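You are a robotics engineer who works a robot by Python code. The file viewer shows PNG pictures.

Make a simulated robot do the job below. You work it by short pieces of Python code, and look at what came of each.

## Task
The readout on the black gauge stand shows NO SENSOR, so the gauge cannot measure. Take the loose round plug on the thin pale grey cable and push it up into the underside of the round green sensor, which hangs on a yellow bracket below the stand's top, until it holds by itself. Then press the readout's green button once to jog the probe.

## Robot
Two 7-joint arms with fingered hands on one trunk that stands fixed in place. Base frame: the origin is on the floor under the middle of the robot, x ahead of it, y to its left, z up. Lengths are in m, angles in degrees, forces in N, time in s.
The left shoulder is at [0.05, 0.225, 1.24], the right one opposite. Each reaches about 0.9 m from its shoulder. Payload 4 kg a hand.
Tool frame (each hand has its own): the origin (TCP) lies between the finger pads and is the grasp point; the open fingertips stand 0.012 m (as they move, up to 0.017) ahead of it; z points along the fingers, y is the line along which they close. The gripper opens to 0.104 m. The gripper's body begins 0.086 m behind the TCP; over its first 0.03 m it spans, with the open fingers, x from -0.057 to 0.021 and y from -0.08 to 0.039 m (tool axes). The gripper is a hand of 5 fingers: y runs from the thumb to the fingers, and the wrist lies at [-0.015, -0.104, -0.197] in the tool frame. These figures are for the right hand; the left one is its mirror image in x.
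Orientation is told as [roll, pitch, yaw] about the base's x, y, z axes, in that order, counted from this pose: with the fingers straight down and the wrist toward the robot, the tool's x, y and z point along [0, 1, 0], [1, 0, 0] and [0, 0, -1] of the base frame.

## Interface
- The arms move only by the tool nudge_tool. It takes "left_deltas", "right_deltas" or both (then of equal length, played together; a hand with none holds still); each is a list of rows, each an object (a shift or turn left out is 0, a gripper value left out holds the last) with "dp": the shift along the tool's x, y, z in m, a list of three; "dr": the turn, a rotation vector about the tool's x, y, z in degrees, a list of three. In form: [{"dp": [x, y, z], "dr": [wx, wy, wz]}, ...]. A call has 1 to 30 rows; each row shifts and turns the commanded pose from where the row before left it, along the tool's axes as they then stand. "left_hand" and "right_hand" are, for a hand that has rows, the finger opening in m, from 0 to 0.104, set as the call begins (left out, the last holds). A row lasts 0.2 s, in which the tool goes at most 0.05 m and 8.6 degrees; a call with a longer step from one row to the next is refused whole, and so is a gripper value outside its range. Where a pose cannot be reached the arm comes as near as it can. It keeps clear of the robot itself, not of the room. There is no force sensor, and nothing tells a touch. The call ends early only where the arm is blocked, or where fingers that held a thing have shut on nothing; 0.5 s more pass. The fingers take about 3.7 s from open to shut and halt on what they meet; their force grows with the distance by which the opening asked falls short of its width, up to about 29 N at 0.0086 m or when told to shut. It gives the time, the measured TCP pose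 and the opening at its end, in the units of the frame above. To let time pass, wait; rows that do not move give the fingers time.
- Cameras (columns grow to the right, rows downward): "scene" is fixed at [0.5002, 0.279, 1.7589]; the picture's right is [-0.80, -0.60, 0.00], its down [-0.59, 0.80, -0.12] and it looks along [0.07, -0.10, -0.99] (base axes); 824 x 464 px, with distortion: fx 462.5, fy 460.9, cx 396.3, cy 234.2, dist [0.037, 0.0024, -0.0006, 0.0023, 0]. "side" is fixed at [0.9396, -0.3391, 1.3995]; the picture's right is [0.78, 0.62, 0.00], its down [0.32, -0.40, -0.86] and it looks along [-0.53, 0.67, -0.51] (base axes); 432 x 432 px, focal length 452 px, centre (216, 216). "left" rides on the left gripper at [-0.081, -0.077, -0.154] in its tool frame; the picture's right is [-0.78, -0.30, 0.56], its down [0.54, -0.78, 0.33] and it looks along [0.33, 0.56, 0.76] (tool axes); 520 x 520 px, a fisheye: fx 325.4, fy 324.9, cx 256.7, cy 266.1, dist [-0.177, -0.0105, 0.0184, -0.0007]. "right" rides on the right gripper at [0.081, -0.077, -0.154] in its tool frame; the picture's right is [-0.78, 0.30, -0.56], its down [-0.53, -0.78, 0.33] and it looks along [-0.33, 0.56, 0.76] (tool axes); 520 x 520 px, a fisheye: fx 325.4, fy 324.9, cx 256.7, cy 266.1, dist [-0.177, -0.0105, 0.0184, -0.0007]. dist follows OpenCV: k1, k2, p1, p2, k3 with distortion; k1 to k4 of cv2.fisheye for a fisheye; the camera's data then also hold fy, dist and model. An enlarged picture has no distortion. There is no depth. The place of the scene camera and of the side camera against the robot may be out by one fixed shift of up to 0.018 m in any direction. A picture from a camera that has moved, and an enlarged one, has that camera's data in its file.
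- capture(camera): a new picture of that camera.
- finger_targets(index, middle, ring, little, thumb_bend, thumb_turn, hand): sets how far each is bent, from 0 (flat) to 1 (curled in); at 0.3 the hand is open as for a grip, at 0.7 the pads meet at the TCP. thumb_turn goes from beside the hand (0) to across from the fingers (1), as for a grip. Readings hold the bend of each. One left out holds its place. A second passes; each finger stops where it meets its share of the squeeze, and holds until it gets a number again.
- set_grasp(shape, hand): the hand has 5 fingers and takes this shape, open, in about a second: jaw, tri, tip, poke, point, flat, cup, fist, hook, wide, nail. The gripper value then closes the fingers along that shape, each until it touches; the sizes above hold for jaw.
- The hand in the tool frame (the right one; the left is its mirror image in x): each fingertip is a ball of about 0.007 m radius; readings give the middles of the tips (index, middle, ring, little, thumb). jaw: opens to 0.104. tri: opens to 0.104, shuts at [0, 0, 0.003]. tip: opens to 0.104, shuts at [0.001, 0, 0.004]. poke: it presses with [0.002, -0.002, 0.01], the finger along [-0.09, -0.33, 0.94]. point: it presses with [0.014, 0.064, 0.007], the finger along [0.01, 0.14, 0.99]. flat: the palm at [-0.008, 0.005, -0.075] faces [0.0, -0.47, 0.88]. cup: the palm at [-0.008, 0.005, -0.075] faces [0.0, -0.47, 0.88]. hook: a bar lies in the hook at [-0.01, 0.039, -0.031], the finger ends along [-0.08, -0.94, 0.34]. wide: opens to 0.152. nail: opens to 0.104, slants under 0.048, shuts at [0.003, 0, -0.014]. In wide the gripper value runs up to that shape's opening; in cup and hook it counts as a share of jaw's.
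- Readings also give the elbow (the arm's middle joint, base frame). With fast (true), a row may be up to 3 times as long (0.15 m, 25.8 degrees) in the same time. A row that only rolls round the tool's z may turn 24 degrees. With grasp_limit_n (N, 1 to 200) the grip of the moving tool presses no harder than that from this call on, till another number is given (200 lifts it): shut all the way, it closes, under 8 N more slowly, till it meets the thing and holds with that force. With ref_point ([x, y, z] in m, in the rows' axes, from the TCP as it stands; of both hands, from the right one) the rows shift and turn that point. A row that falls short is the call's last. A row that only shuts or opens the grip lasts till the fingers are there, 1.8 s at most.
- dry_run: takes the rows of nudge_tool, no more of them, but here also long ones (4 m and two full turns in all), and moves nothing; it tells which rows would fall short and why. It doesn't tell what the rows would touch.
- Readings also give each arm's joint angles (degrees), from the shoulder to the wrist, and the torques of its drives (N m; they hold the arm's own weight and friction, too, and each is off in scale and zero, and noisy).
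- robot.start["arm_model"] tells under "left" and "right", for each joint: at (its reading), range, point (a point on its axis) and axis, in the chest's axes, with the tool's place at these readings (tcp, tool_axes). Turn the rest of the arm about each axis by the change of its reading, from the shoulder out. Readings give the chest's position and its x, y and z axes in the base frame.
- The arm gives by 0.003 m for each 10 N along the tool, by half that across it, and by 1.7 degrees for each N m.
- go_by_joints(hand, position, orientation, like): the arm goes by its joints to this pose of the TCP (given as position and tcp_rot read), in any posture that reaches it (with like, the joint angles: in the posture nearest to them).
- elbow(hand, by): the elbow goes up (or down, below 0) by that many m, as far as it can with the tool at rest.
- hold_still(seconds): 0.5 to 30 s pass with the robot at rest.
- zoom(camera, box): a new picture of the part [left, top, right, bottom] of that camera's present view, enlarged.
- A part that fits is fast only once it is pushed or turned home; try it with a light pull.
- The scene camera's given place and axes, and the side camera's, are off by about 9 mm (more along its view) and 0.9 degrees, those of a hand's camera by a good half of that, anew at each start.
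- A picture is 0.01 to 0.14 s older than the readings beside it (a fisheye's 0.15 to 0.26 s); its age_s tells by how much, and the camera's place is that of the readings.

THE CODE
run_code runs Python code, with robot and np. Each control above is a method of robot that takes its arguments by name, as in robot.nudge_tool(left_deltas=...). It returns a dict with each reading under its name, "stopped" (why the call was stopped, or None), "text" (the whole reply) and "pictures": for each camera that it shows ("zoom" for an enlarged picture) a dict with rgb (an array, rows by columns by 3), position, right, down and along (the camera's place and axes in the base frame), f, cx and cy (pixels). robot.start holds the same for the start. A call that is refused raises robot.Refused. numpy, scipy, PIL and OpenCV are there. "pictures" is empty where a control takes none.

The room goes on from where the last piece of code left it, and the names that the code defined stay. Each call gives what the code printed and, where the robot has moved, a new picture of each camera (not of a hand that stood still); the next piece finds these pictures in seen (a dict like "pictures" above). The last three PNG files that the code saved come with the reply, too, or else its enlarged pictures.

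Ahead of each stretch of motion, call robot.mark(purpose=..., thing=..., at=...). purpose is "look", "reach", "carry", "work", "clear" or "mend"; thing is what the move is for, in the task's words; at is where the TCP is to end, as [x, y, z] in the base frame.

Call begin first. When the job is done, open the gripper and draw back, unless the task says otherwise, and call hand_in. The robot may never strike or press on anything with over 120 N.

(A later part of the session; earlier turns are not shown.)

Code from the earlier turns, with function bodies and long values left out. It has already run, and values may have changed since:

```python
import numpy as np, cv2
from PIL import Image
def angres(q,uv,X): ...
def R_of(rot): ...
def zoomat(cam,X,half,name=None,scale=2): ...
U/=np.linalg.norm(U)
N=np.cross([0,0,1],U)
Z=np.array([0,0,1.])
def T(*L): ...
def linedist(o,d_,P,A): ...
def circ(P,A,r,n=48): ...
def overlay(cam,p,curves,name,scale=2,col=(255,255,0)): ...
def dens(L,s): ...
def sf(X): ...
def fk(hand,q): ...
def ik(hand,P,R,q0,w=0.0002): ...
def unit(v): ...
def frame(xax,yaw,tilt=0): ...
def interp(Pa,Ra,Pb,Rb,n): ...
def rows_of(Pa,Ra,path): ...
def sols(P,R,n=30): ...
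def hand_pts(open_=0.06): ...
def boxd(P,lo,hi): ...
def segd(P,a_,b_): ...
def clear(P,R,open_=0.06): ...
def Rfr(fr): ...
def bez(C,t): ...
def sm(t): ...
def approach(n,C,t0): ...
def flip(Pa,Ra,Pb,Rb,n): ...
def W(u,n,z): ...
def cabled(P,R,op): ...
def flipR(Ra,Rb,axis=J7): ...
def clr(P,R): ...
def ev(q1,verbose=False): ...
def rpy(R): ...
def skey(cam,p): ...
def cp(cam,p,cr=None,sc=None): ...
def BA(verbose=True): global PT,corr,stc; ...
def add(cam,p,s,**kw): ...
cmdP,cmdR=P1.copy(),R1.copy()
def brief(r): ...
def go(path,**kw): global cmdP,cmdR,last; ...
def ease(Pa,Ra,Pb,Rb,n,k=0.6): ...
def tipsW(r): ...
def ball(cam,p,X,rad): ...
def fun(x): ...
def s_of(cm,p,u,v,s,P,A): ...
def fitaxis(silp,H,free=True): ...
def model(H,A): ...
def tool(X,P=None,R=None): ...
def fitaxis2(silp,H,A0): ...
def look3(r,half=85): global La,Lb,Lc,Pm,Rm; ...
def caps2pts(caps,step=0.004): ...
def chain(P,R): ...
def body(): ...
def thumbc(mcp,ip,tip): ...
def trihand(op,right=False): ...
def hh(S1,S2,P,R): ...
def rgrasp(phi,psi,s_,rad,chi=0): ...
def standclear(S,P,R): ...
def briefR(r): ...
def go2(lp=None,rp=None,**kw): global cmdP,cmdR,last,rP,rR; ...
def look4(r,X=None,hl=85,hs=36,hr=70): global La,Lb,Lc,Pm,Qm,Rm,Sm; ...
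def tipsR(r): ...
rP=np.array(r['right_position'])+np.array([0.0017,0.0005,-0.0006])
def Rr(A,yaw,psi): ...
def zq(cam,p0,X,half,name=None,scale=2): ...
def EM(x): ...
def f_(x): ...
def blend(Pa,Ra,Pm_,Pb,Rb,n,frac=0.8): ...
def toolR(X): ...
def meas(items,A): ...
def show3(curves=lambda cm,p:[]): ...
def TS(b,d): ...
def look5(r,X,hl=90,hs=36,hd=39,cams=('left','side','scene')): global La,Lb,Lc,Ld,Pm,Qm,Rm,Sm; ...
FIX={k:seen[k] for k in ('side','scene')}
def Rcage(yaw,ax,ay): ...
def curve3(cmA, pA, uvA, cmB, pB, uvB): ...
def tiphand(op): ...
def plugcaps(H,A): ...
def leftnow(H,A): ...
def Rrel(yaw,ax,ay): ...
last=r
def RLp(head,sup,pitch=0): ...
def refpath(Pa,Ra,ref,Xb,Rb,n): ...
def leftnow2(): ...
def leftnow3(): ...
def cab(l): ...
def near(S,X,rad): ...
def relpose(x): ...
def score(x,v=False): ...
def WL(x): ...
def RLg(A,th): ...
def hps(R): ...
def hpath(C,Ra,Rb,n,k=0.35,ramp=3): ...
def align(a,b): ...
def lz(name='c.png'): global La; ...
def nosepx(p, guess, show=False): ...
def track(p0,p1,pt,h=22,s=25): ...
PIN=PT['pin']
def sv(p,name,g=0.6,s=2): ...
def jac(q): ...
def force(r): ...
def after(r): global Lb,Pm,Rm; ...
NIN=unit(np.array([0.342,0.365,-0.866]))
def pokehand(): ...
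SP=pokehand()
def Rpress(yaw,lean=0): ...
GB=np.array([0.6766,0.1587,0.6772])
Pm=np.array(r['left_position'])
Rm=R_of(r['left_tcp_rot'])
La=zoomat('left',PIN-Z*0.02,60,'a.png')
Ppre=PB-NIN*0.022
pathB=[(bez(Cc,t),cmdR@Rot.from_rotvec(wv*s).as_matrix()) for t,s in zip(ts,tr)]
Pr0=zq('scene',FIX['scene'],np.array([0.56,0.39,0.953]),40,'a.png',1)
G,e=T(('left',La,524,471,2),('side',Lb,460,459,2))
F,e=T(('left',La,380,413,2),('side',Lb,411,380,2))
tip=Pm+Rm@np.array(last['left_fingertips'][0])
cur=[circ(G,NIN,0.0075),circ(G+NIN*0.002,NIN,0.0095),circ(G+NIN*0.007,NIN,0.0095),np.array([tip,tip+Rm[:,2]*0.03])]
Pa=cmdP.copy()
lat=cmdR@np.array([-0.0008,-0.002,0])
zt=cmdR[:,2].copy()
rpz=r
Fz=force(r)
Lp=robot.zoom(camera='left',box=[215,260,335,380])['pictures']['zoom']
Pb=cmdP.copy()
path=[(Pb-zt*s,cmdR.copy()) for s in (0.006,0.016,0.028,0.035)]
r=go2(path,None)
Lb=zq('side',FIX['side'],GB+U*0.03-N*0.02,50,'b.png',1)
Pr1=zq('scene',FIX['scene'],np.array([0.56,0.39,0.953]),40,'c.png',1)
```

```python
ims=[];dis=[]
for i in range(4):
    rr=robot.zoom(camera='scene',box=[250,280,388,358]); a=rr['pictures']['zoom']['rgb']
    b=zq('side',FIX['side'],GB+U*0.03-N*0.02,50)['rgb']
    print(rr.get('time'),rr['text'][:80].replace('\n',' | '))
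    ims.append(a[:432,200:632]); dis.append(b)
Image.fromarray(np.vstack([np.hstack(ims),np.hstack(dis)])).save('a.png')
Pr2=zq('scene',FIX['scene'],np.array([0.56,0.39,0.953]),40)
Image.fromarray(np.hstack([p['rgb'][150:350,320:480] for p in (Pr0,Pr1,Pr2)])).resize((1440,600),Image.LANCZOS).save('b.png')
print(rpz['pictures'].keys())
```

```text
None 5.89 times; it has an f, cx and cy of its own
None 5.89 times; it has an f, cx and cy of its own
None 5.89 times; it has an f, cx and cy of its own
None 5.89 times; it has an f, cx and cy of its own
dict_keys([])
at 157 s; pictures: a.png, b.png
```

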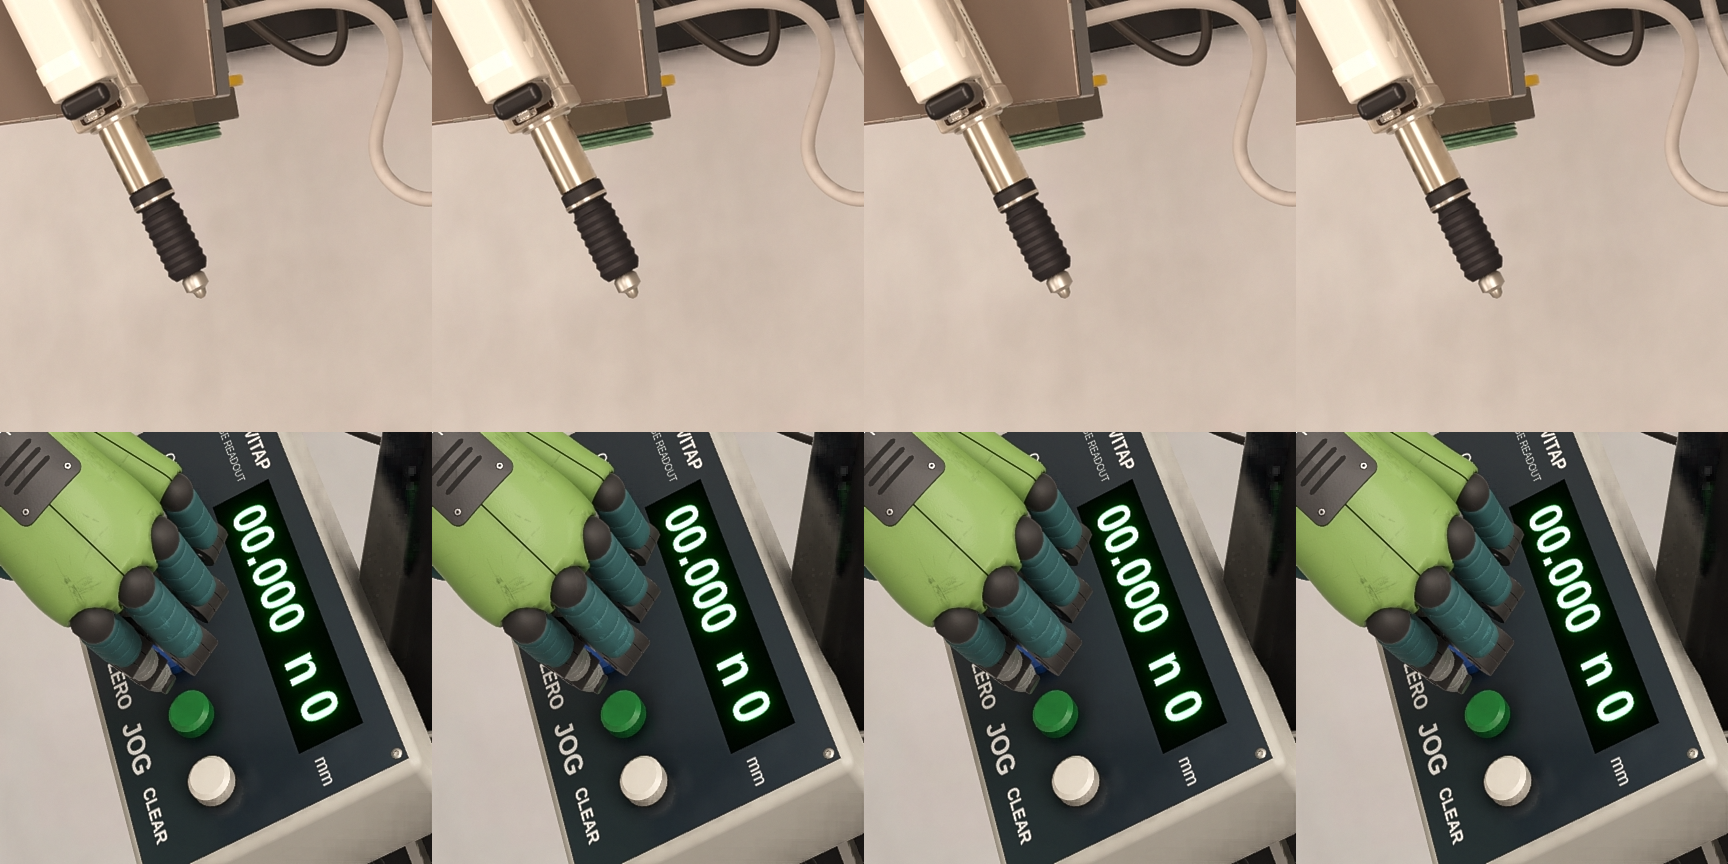

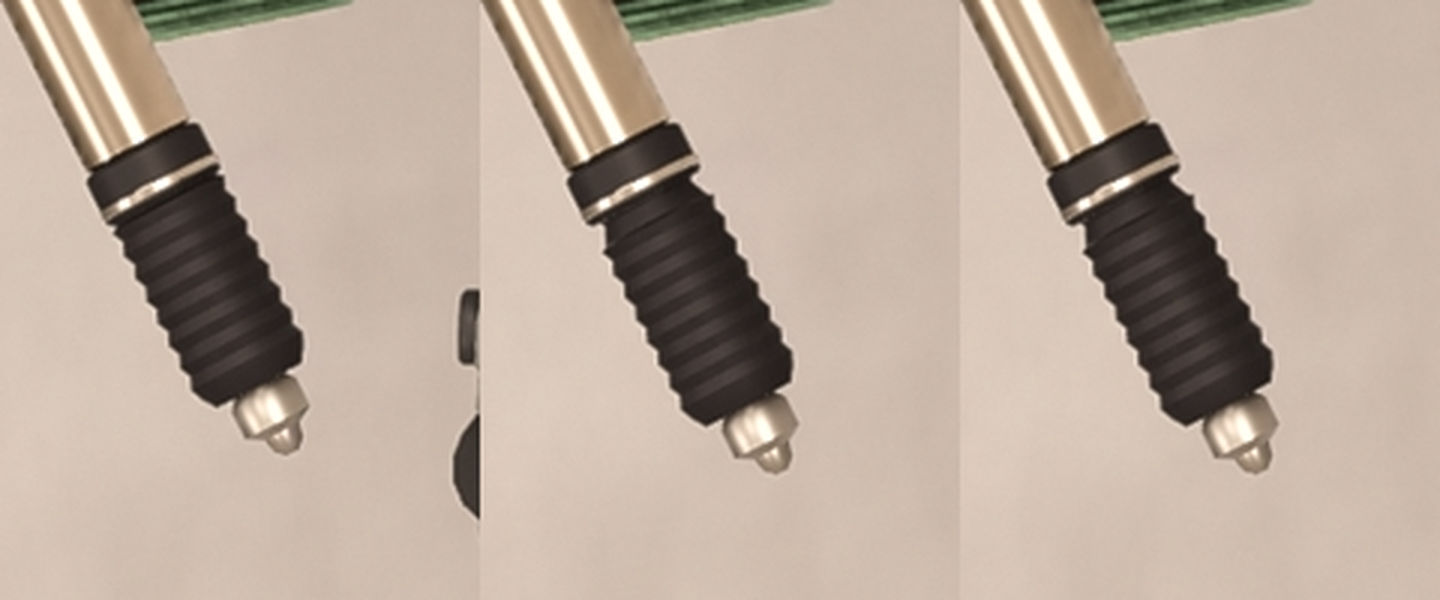

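```python
ims=[];dis=[]
for i in range(3):
    rr=robot.hold_still(seconds=0.6); print(rr['time'])
    ims.append(zq('scene',FIX['scene'],np.array([0.56,0.39,0.953]),40)['rgb'][:432,200:632]); dis.append(zq('side',FIX['side'],GB+U*0.03-N*0.02,50)['rgb'])
Image.fromarray(np.vstack([np.hstack(ims),np.hstack(dis)])).save('a.png')
```

```text
157.4
158.0
158.6
at 159 s; pictures: scene, side, a.png
```

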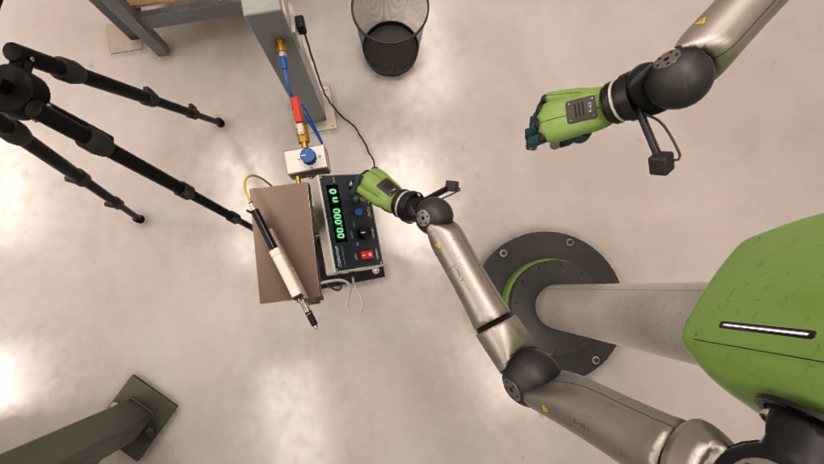

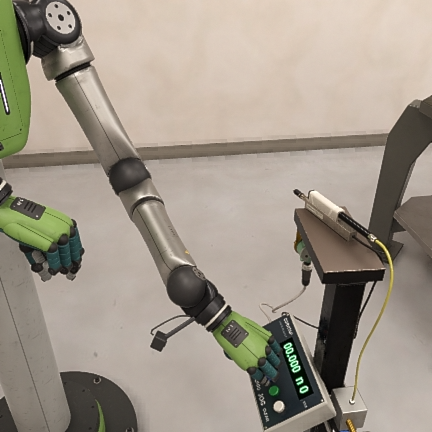

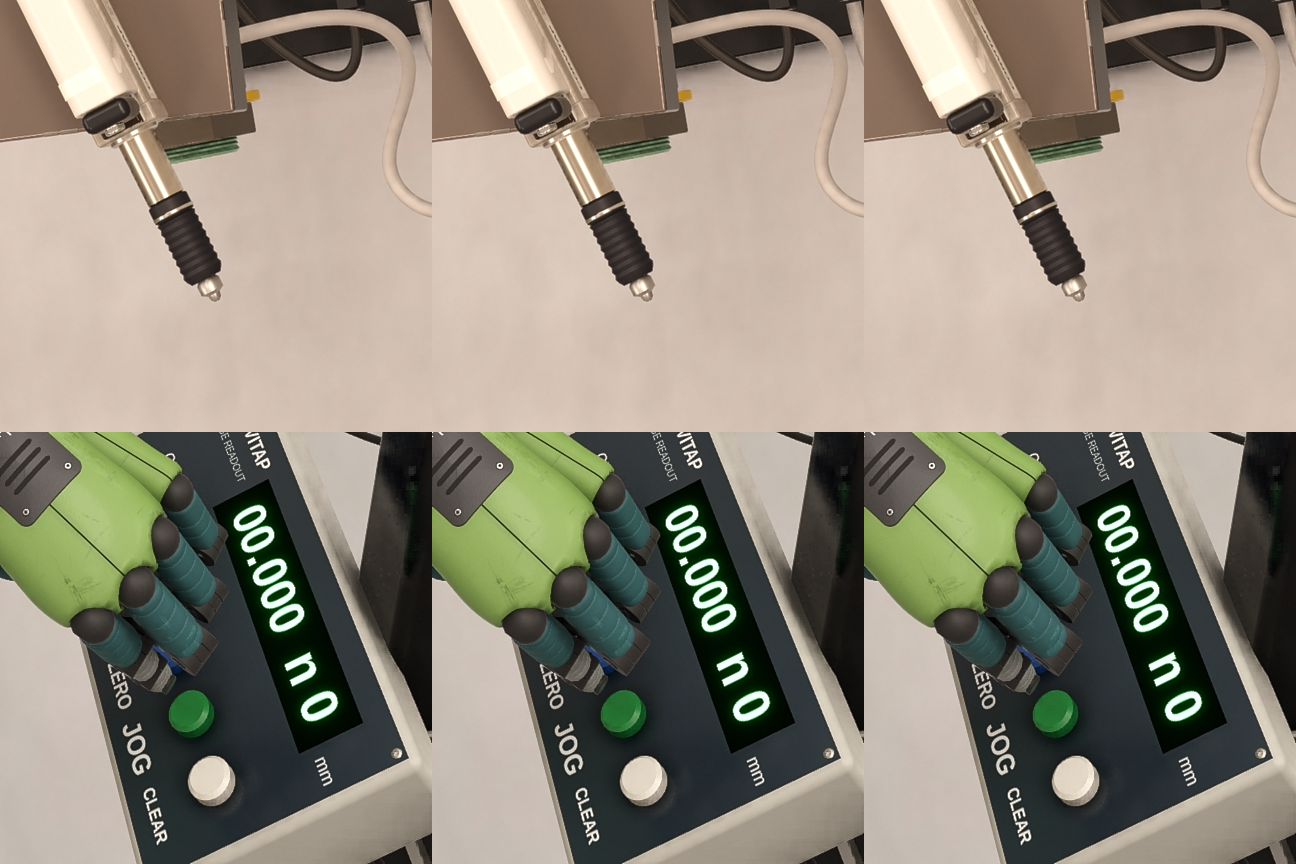

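```python
Pz=np.array(rpz['left_position'])
BL=G+U*0.033; WH=G-U*0.033
sv(Lp,'a.png',0.6,2)
overlay('left',Lp,[c for X in (G,BL,WH) for c in (circ(X,NIN,0.0075),circ(X+NIN*0.002,NIN,0.0095),circ(X+NIN*0.007,NIN,0.0095))],'b.png')
```

```text
at 159 s; pictures: a.png, b.png
```

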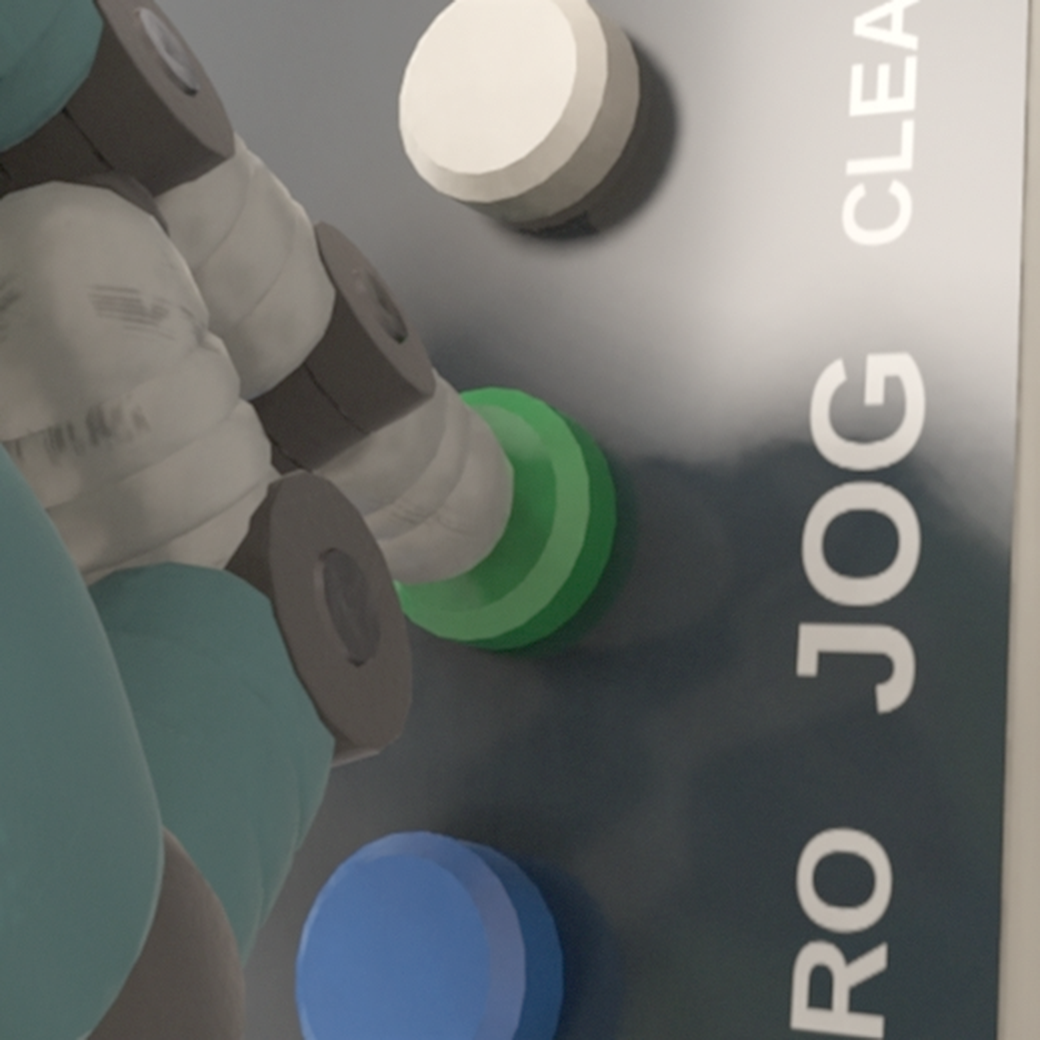

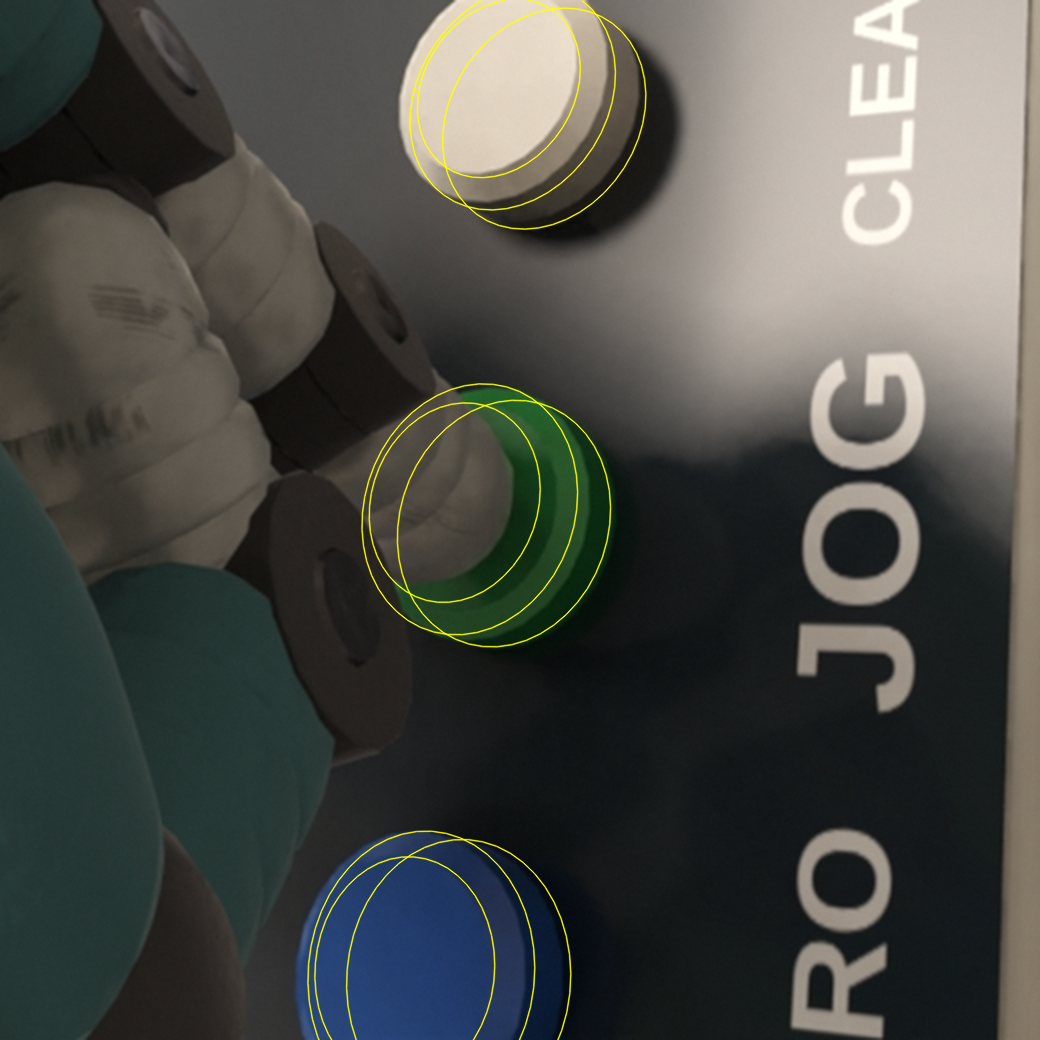

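```python
zt=cmdR[:,2].copy()
Pe=np.array([0.555,0.165,0.81])
Cc=[cmdP.copy(),cmdP-zt*0.06,Pe]
n=8; w=np.minimum(1,np.minimum(np.arange(1,n+1),np.arange(n,0,-1))/3); ts=np.cumsum(w)/w.sum()
path=[(bez(Cc,t),cmdR.copy()) for t in ts]
ok=True
for P,R in path:
    Wp=P+SP[:,:3]@R.T; c_=standclear(SP,P,R); d_=np.linalg.norm(Wp-rP,axis=1).min(); print(P.round(3),min(c_.values()),round(d_,3)); ok&=d_>0.11 and min(c_.values())>0.03
tx=robot.dry_run(left_deltas=rows_of(cmdP,cmdR,path))['text']; print(tx)
if ok and 'every row is in reach' in tx:
    robot.mark(purpose='clear',thing="readout's green button",at=[float(x) for x in Pe])
    r=go2(path,None,left_hand=0.05)
    Sz=zq('side',FIX['side'],PIN,8); sv(Sz,'a.png',0.45)
    p=robot.zoom(camera='side',box=[200,230,400,430])['pictures']['zoom']; sv(p,'b.png',0.8)
```

```text
[0.661 0.143 0.717] 0.042 0.206
[0.655 0.14  0.729] 0.05 0.193
[0.642 0.138 0.746] 0.063 0.175
[0.626 0.139 0.762] 0.077 0.158
[0.606 0.144 0.778] 0.093 0.145
[0.582 0.153 0.794] 0.105 0.138
[0.565 0.161 0.805] 0.116 0.14
[0.555 0.165 0.81 ] 0.122 0.142
every row is in reach
left fingertips at the last pose, as now bent (base frame): [[0.557, 0.164, 0.806], [0.537, 0.157, 0.853], [0.534, 0.169, 0.866], [0.533, 0.179, 0.877], [0.537, 0.145, 0.841]]
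t 160.6 stopped None pos [0.5536, 0.1656, 0.8098] rot [27.2, -13.8, -19.1] open 0.0001
 err mm [-1.4  0.6 -0.2] deg [-0.0387 -0.4041 -0.3106]
 q [10.5, 19.4, -33.8, 104.2, -19.1, -61.2, 18.9] tau [10.9, 1.92, 2.91, 6.91, -0.49, 0.56, -0.1]
 bend [0.71, 0.93, 0.95, 0.96, 1.0, 1.0] tips [[-0.0017, 0.0015, 0.0028], [0.0095, -0.004, -0.0468], [-0.0059, -0.0037, -0.0408]]
R pos [0.4213, -0.0692, 0.9697] rot [-0.2, 0.0, 40.2] open 0.0207 err mm [ 1.3  0.8 -0.3]
 q [84.6, 47.9, -99.1, 131.3, 48.6, -58.1, 54.7]  bend [0.62, 0.93, 0.95, 0.96, 0.62, 1.0] tips [[-0.0004, 0.0165, 0.0038], [-0.009, -0.0038, -0.0465], [-0.0002, -0.0188, 0.0033]]
at 161 s; pictures: scene, left, side, a.png, b.png
```

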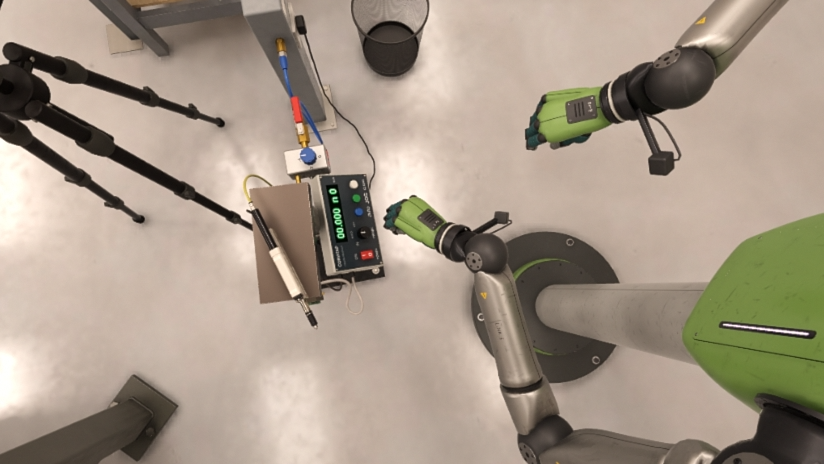

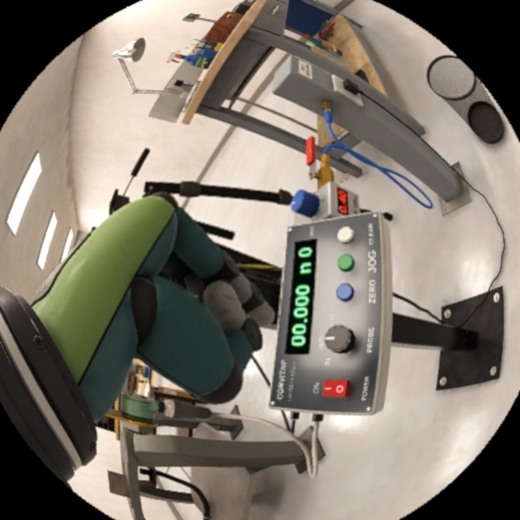

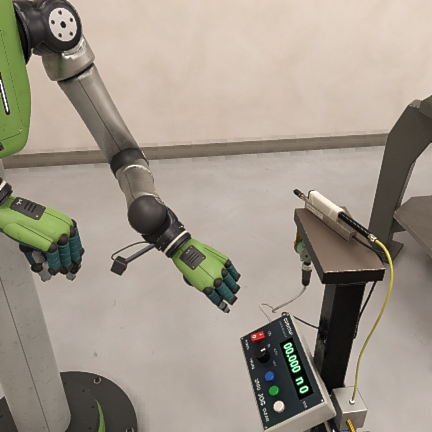

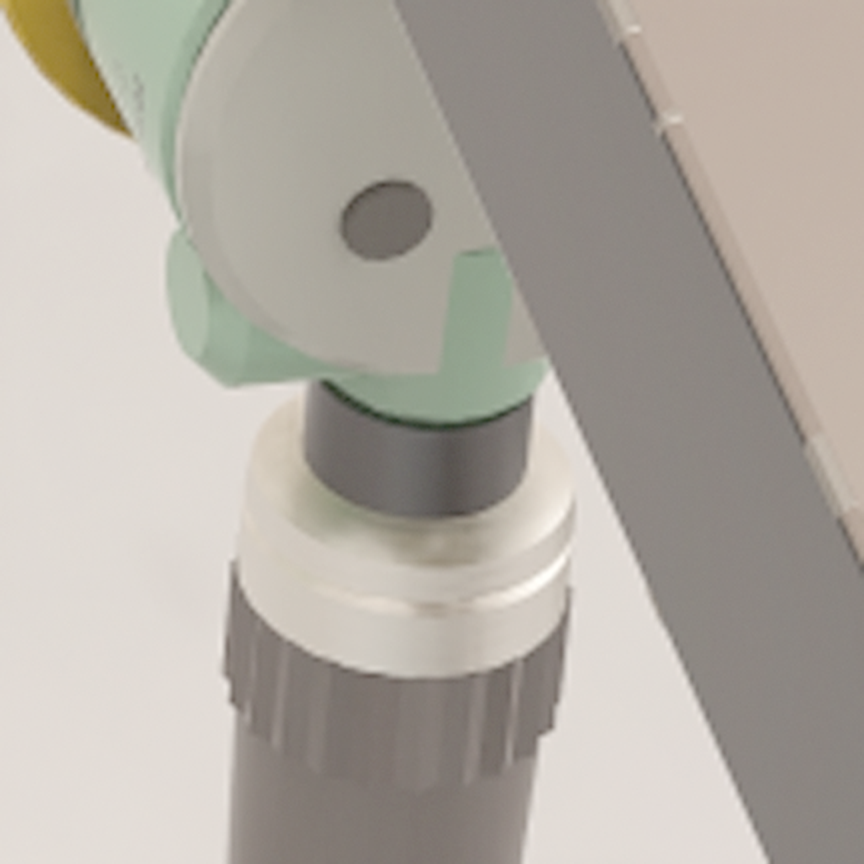

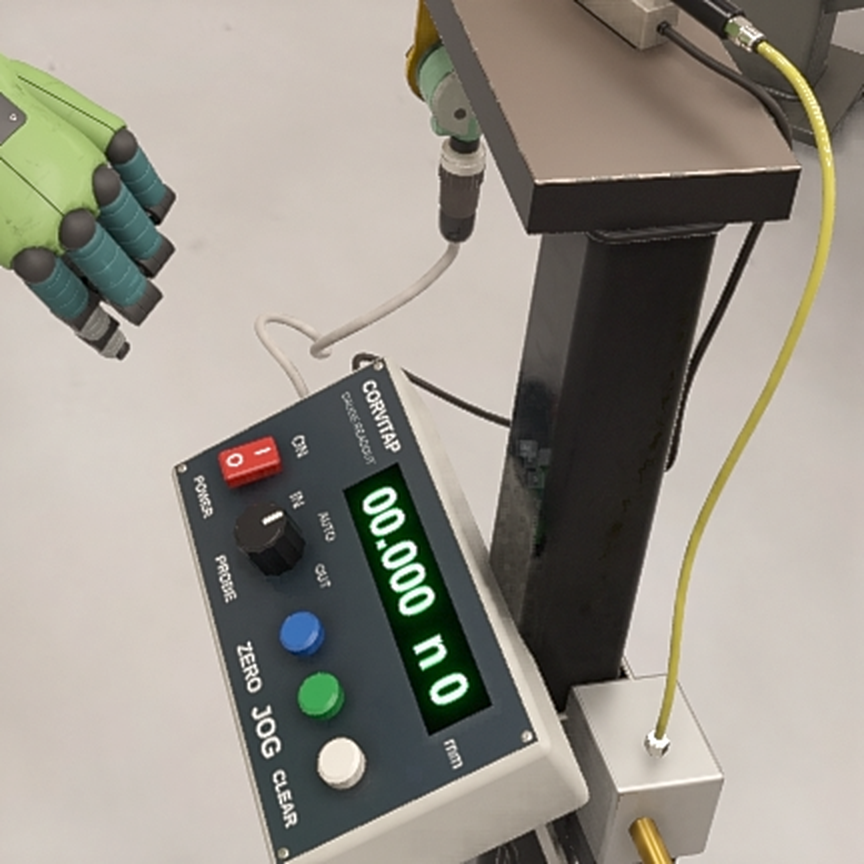

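```python
r=robot.set_grasp(shape='jaw',hand='left'); brief(r)
Lb=zq('side',FIX['side'],PIN-Z*0.02,24,'a.png',1)
```

```text
t 161.5 stopped None pos [0.554, 0.1656, 0.8098] rot [27.2, -13.6, -19.0] open 0.0951
 err mm [-1.   0.6 -0.2] deg [ 0.0264 -0.2149 -0.2108]
 q [10.6, 19.4, -33.9, 104.1, -19.1, -61.2, 18.9] tau [11.19, 1.33, 2.73, 6.99, -0.48, 0.67, -0.05]
 bend [0.33, 0.36, 0.37, 0.42, 0.33, 0.98] tips [[-0.0048, 0.0538, 0.0035], [0.0106, 0.0517, 0.0049], [0.0, -0.0571, 0.0021]]
at 162 s; pictures: scene, left, side, a.png
```

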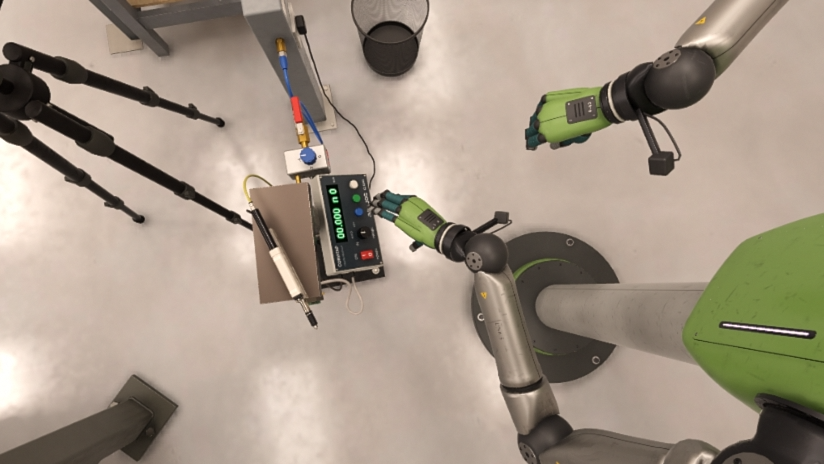

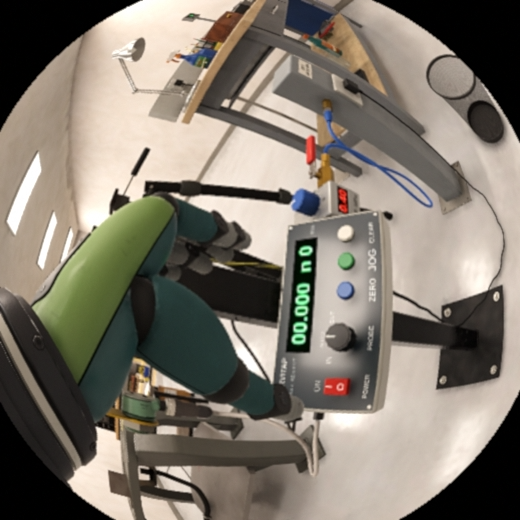

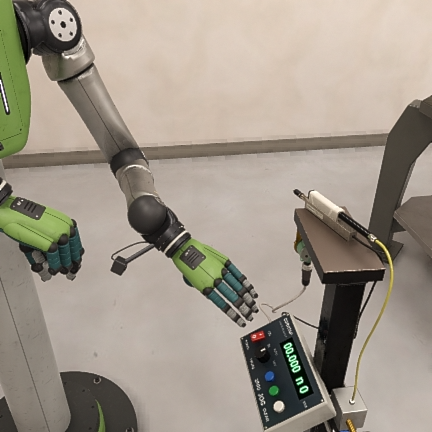

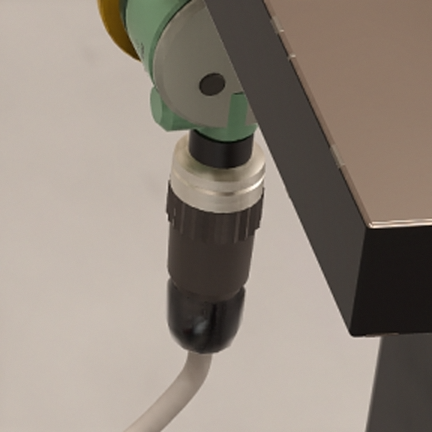

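Request:
hand_in()

```text
Handed in.
```

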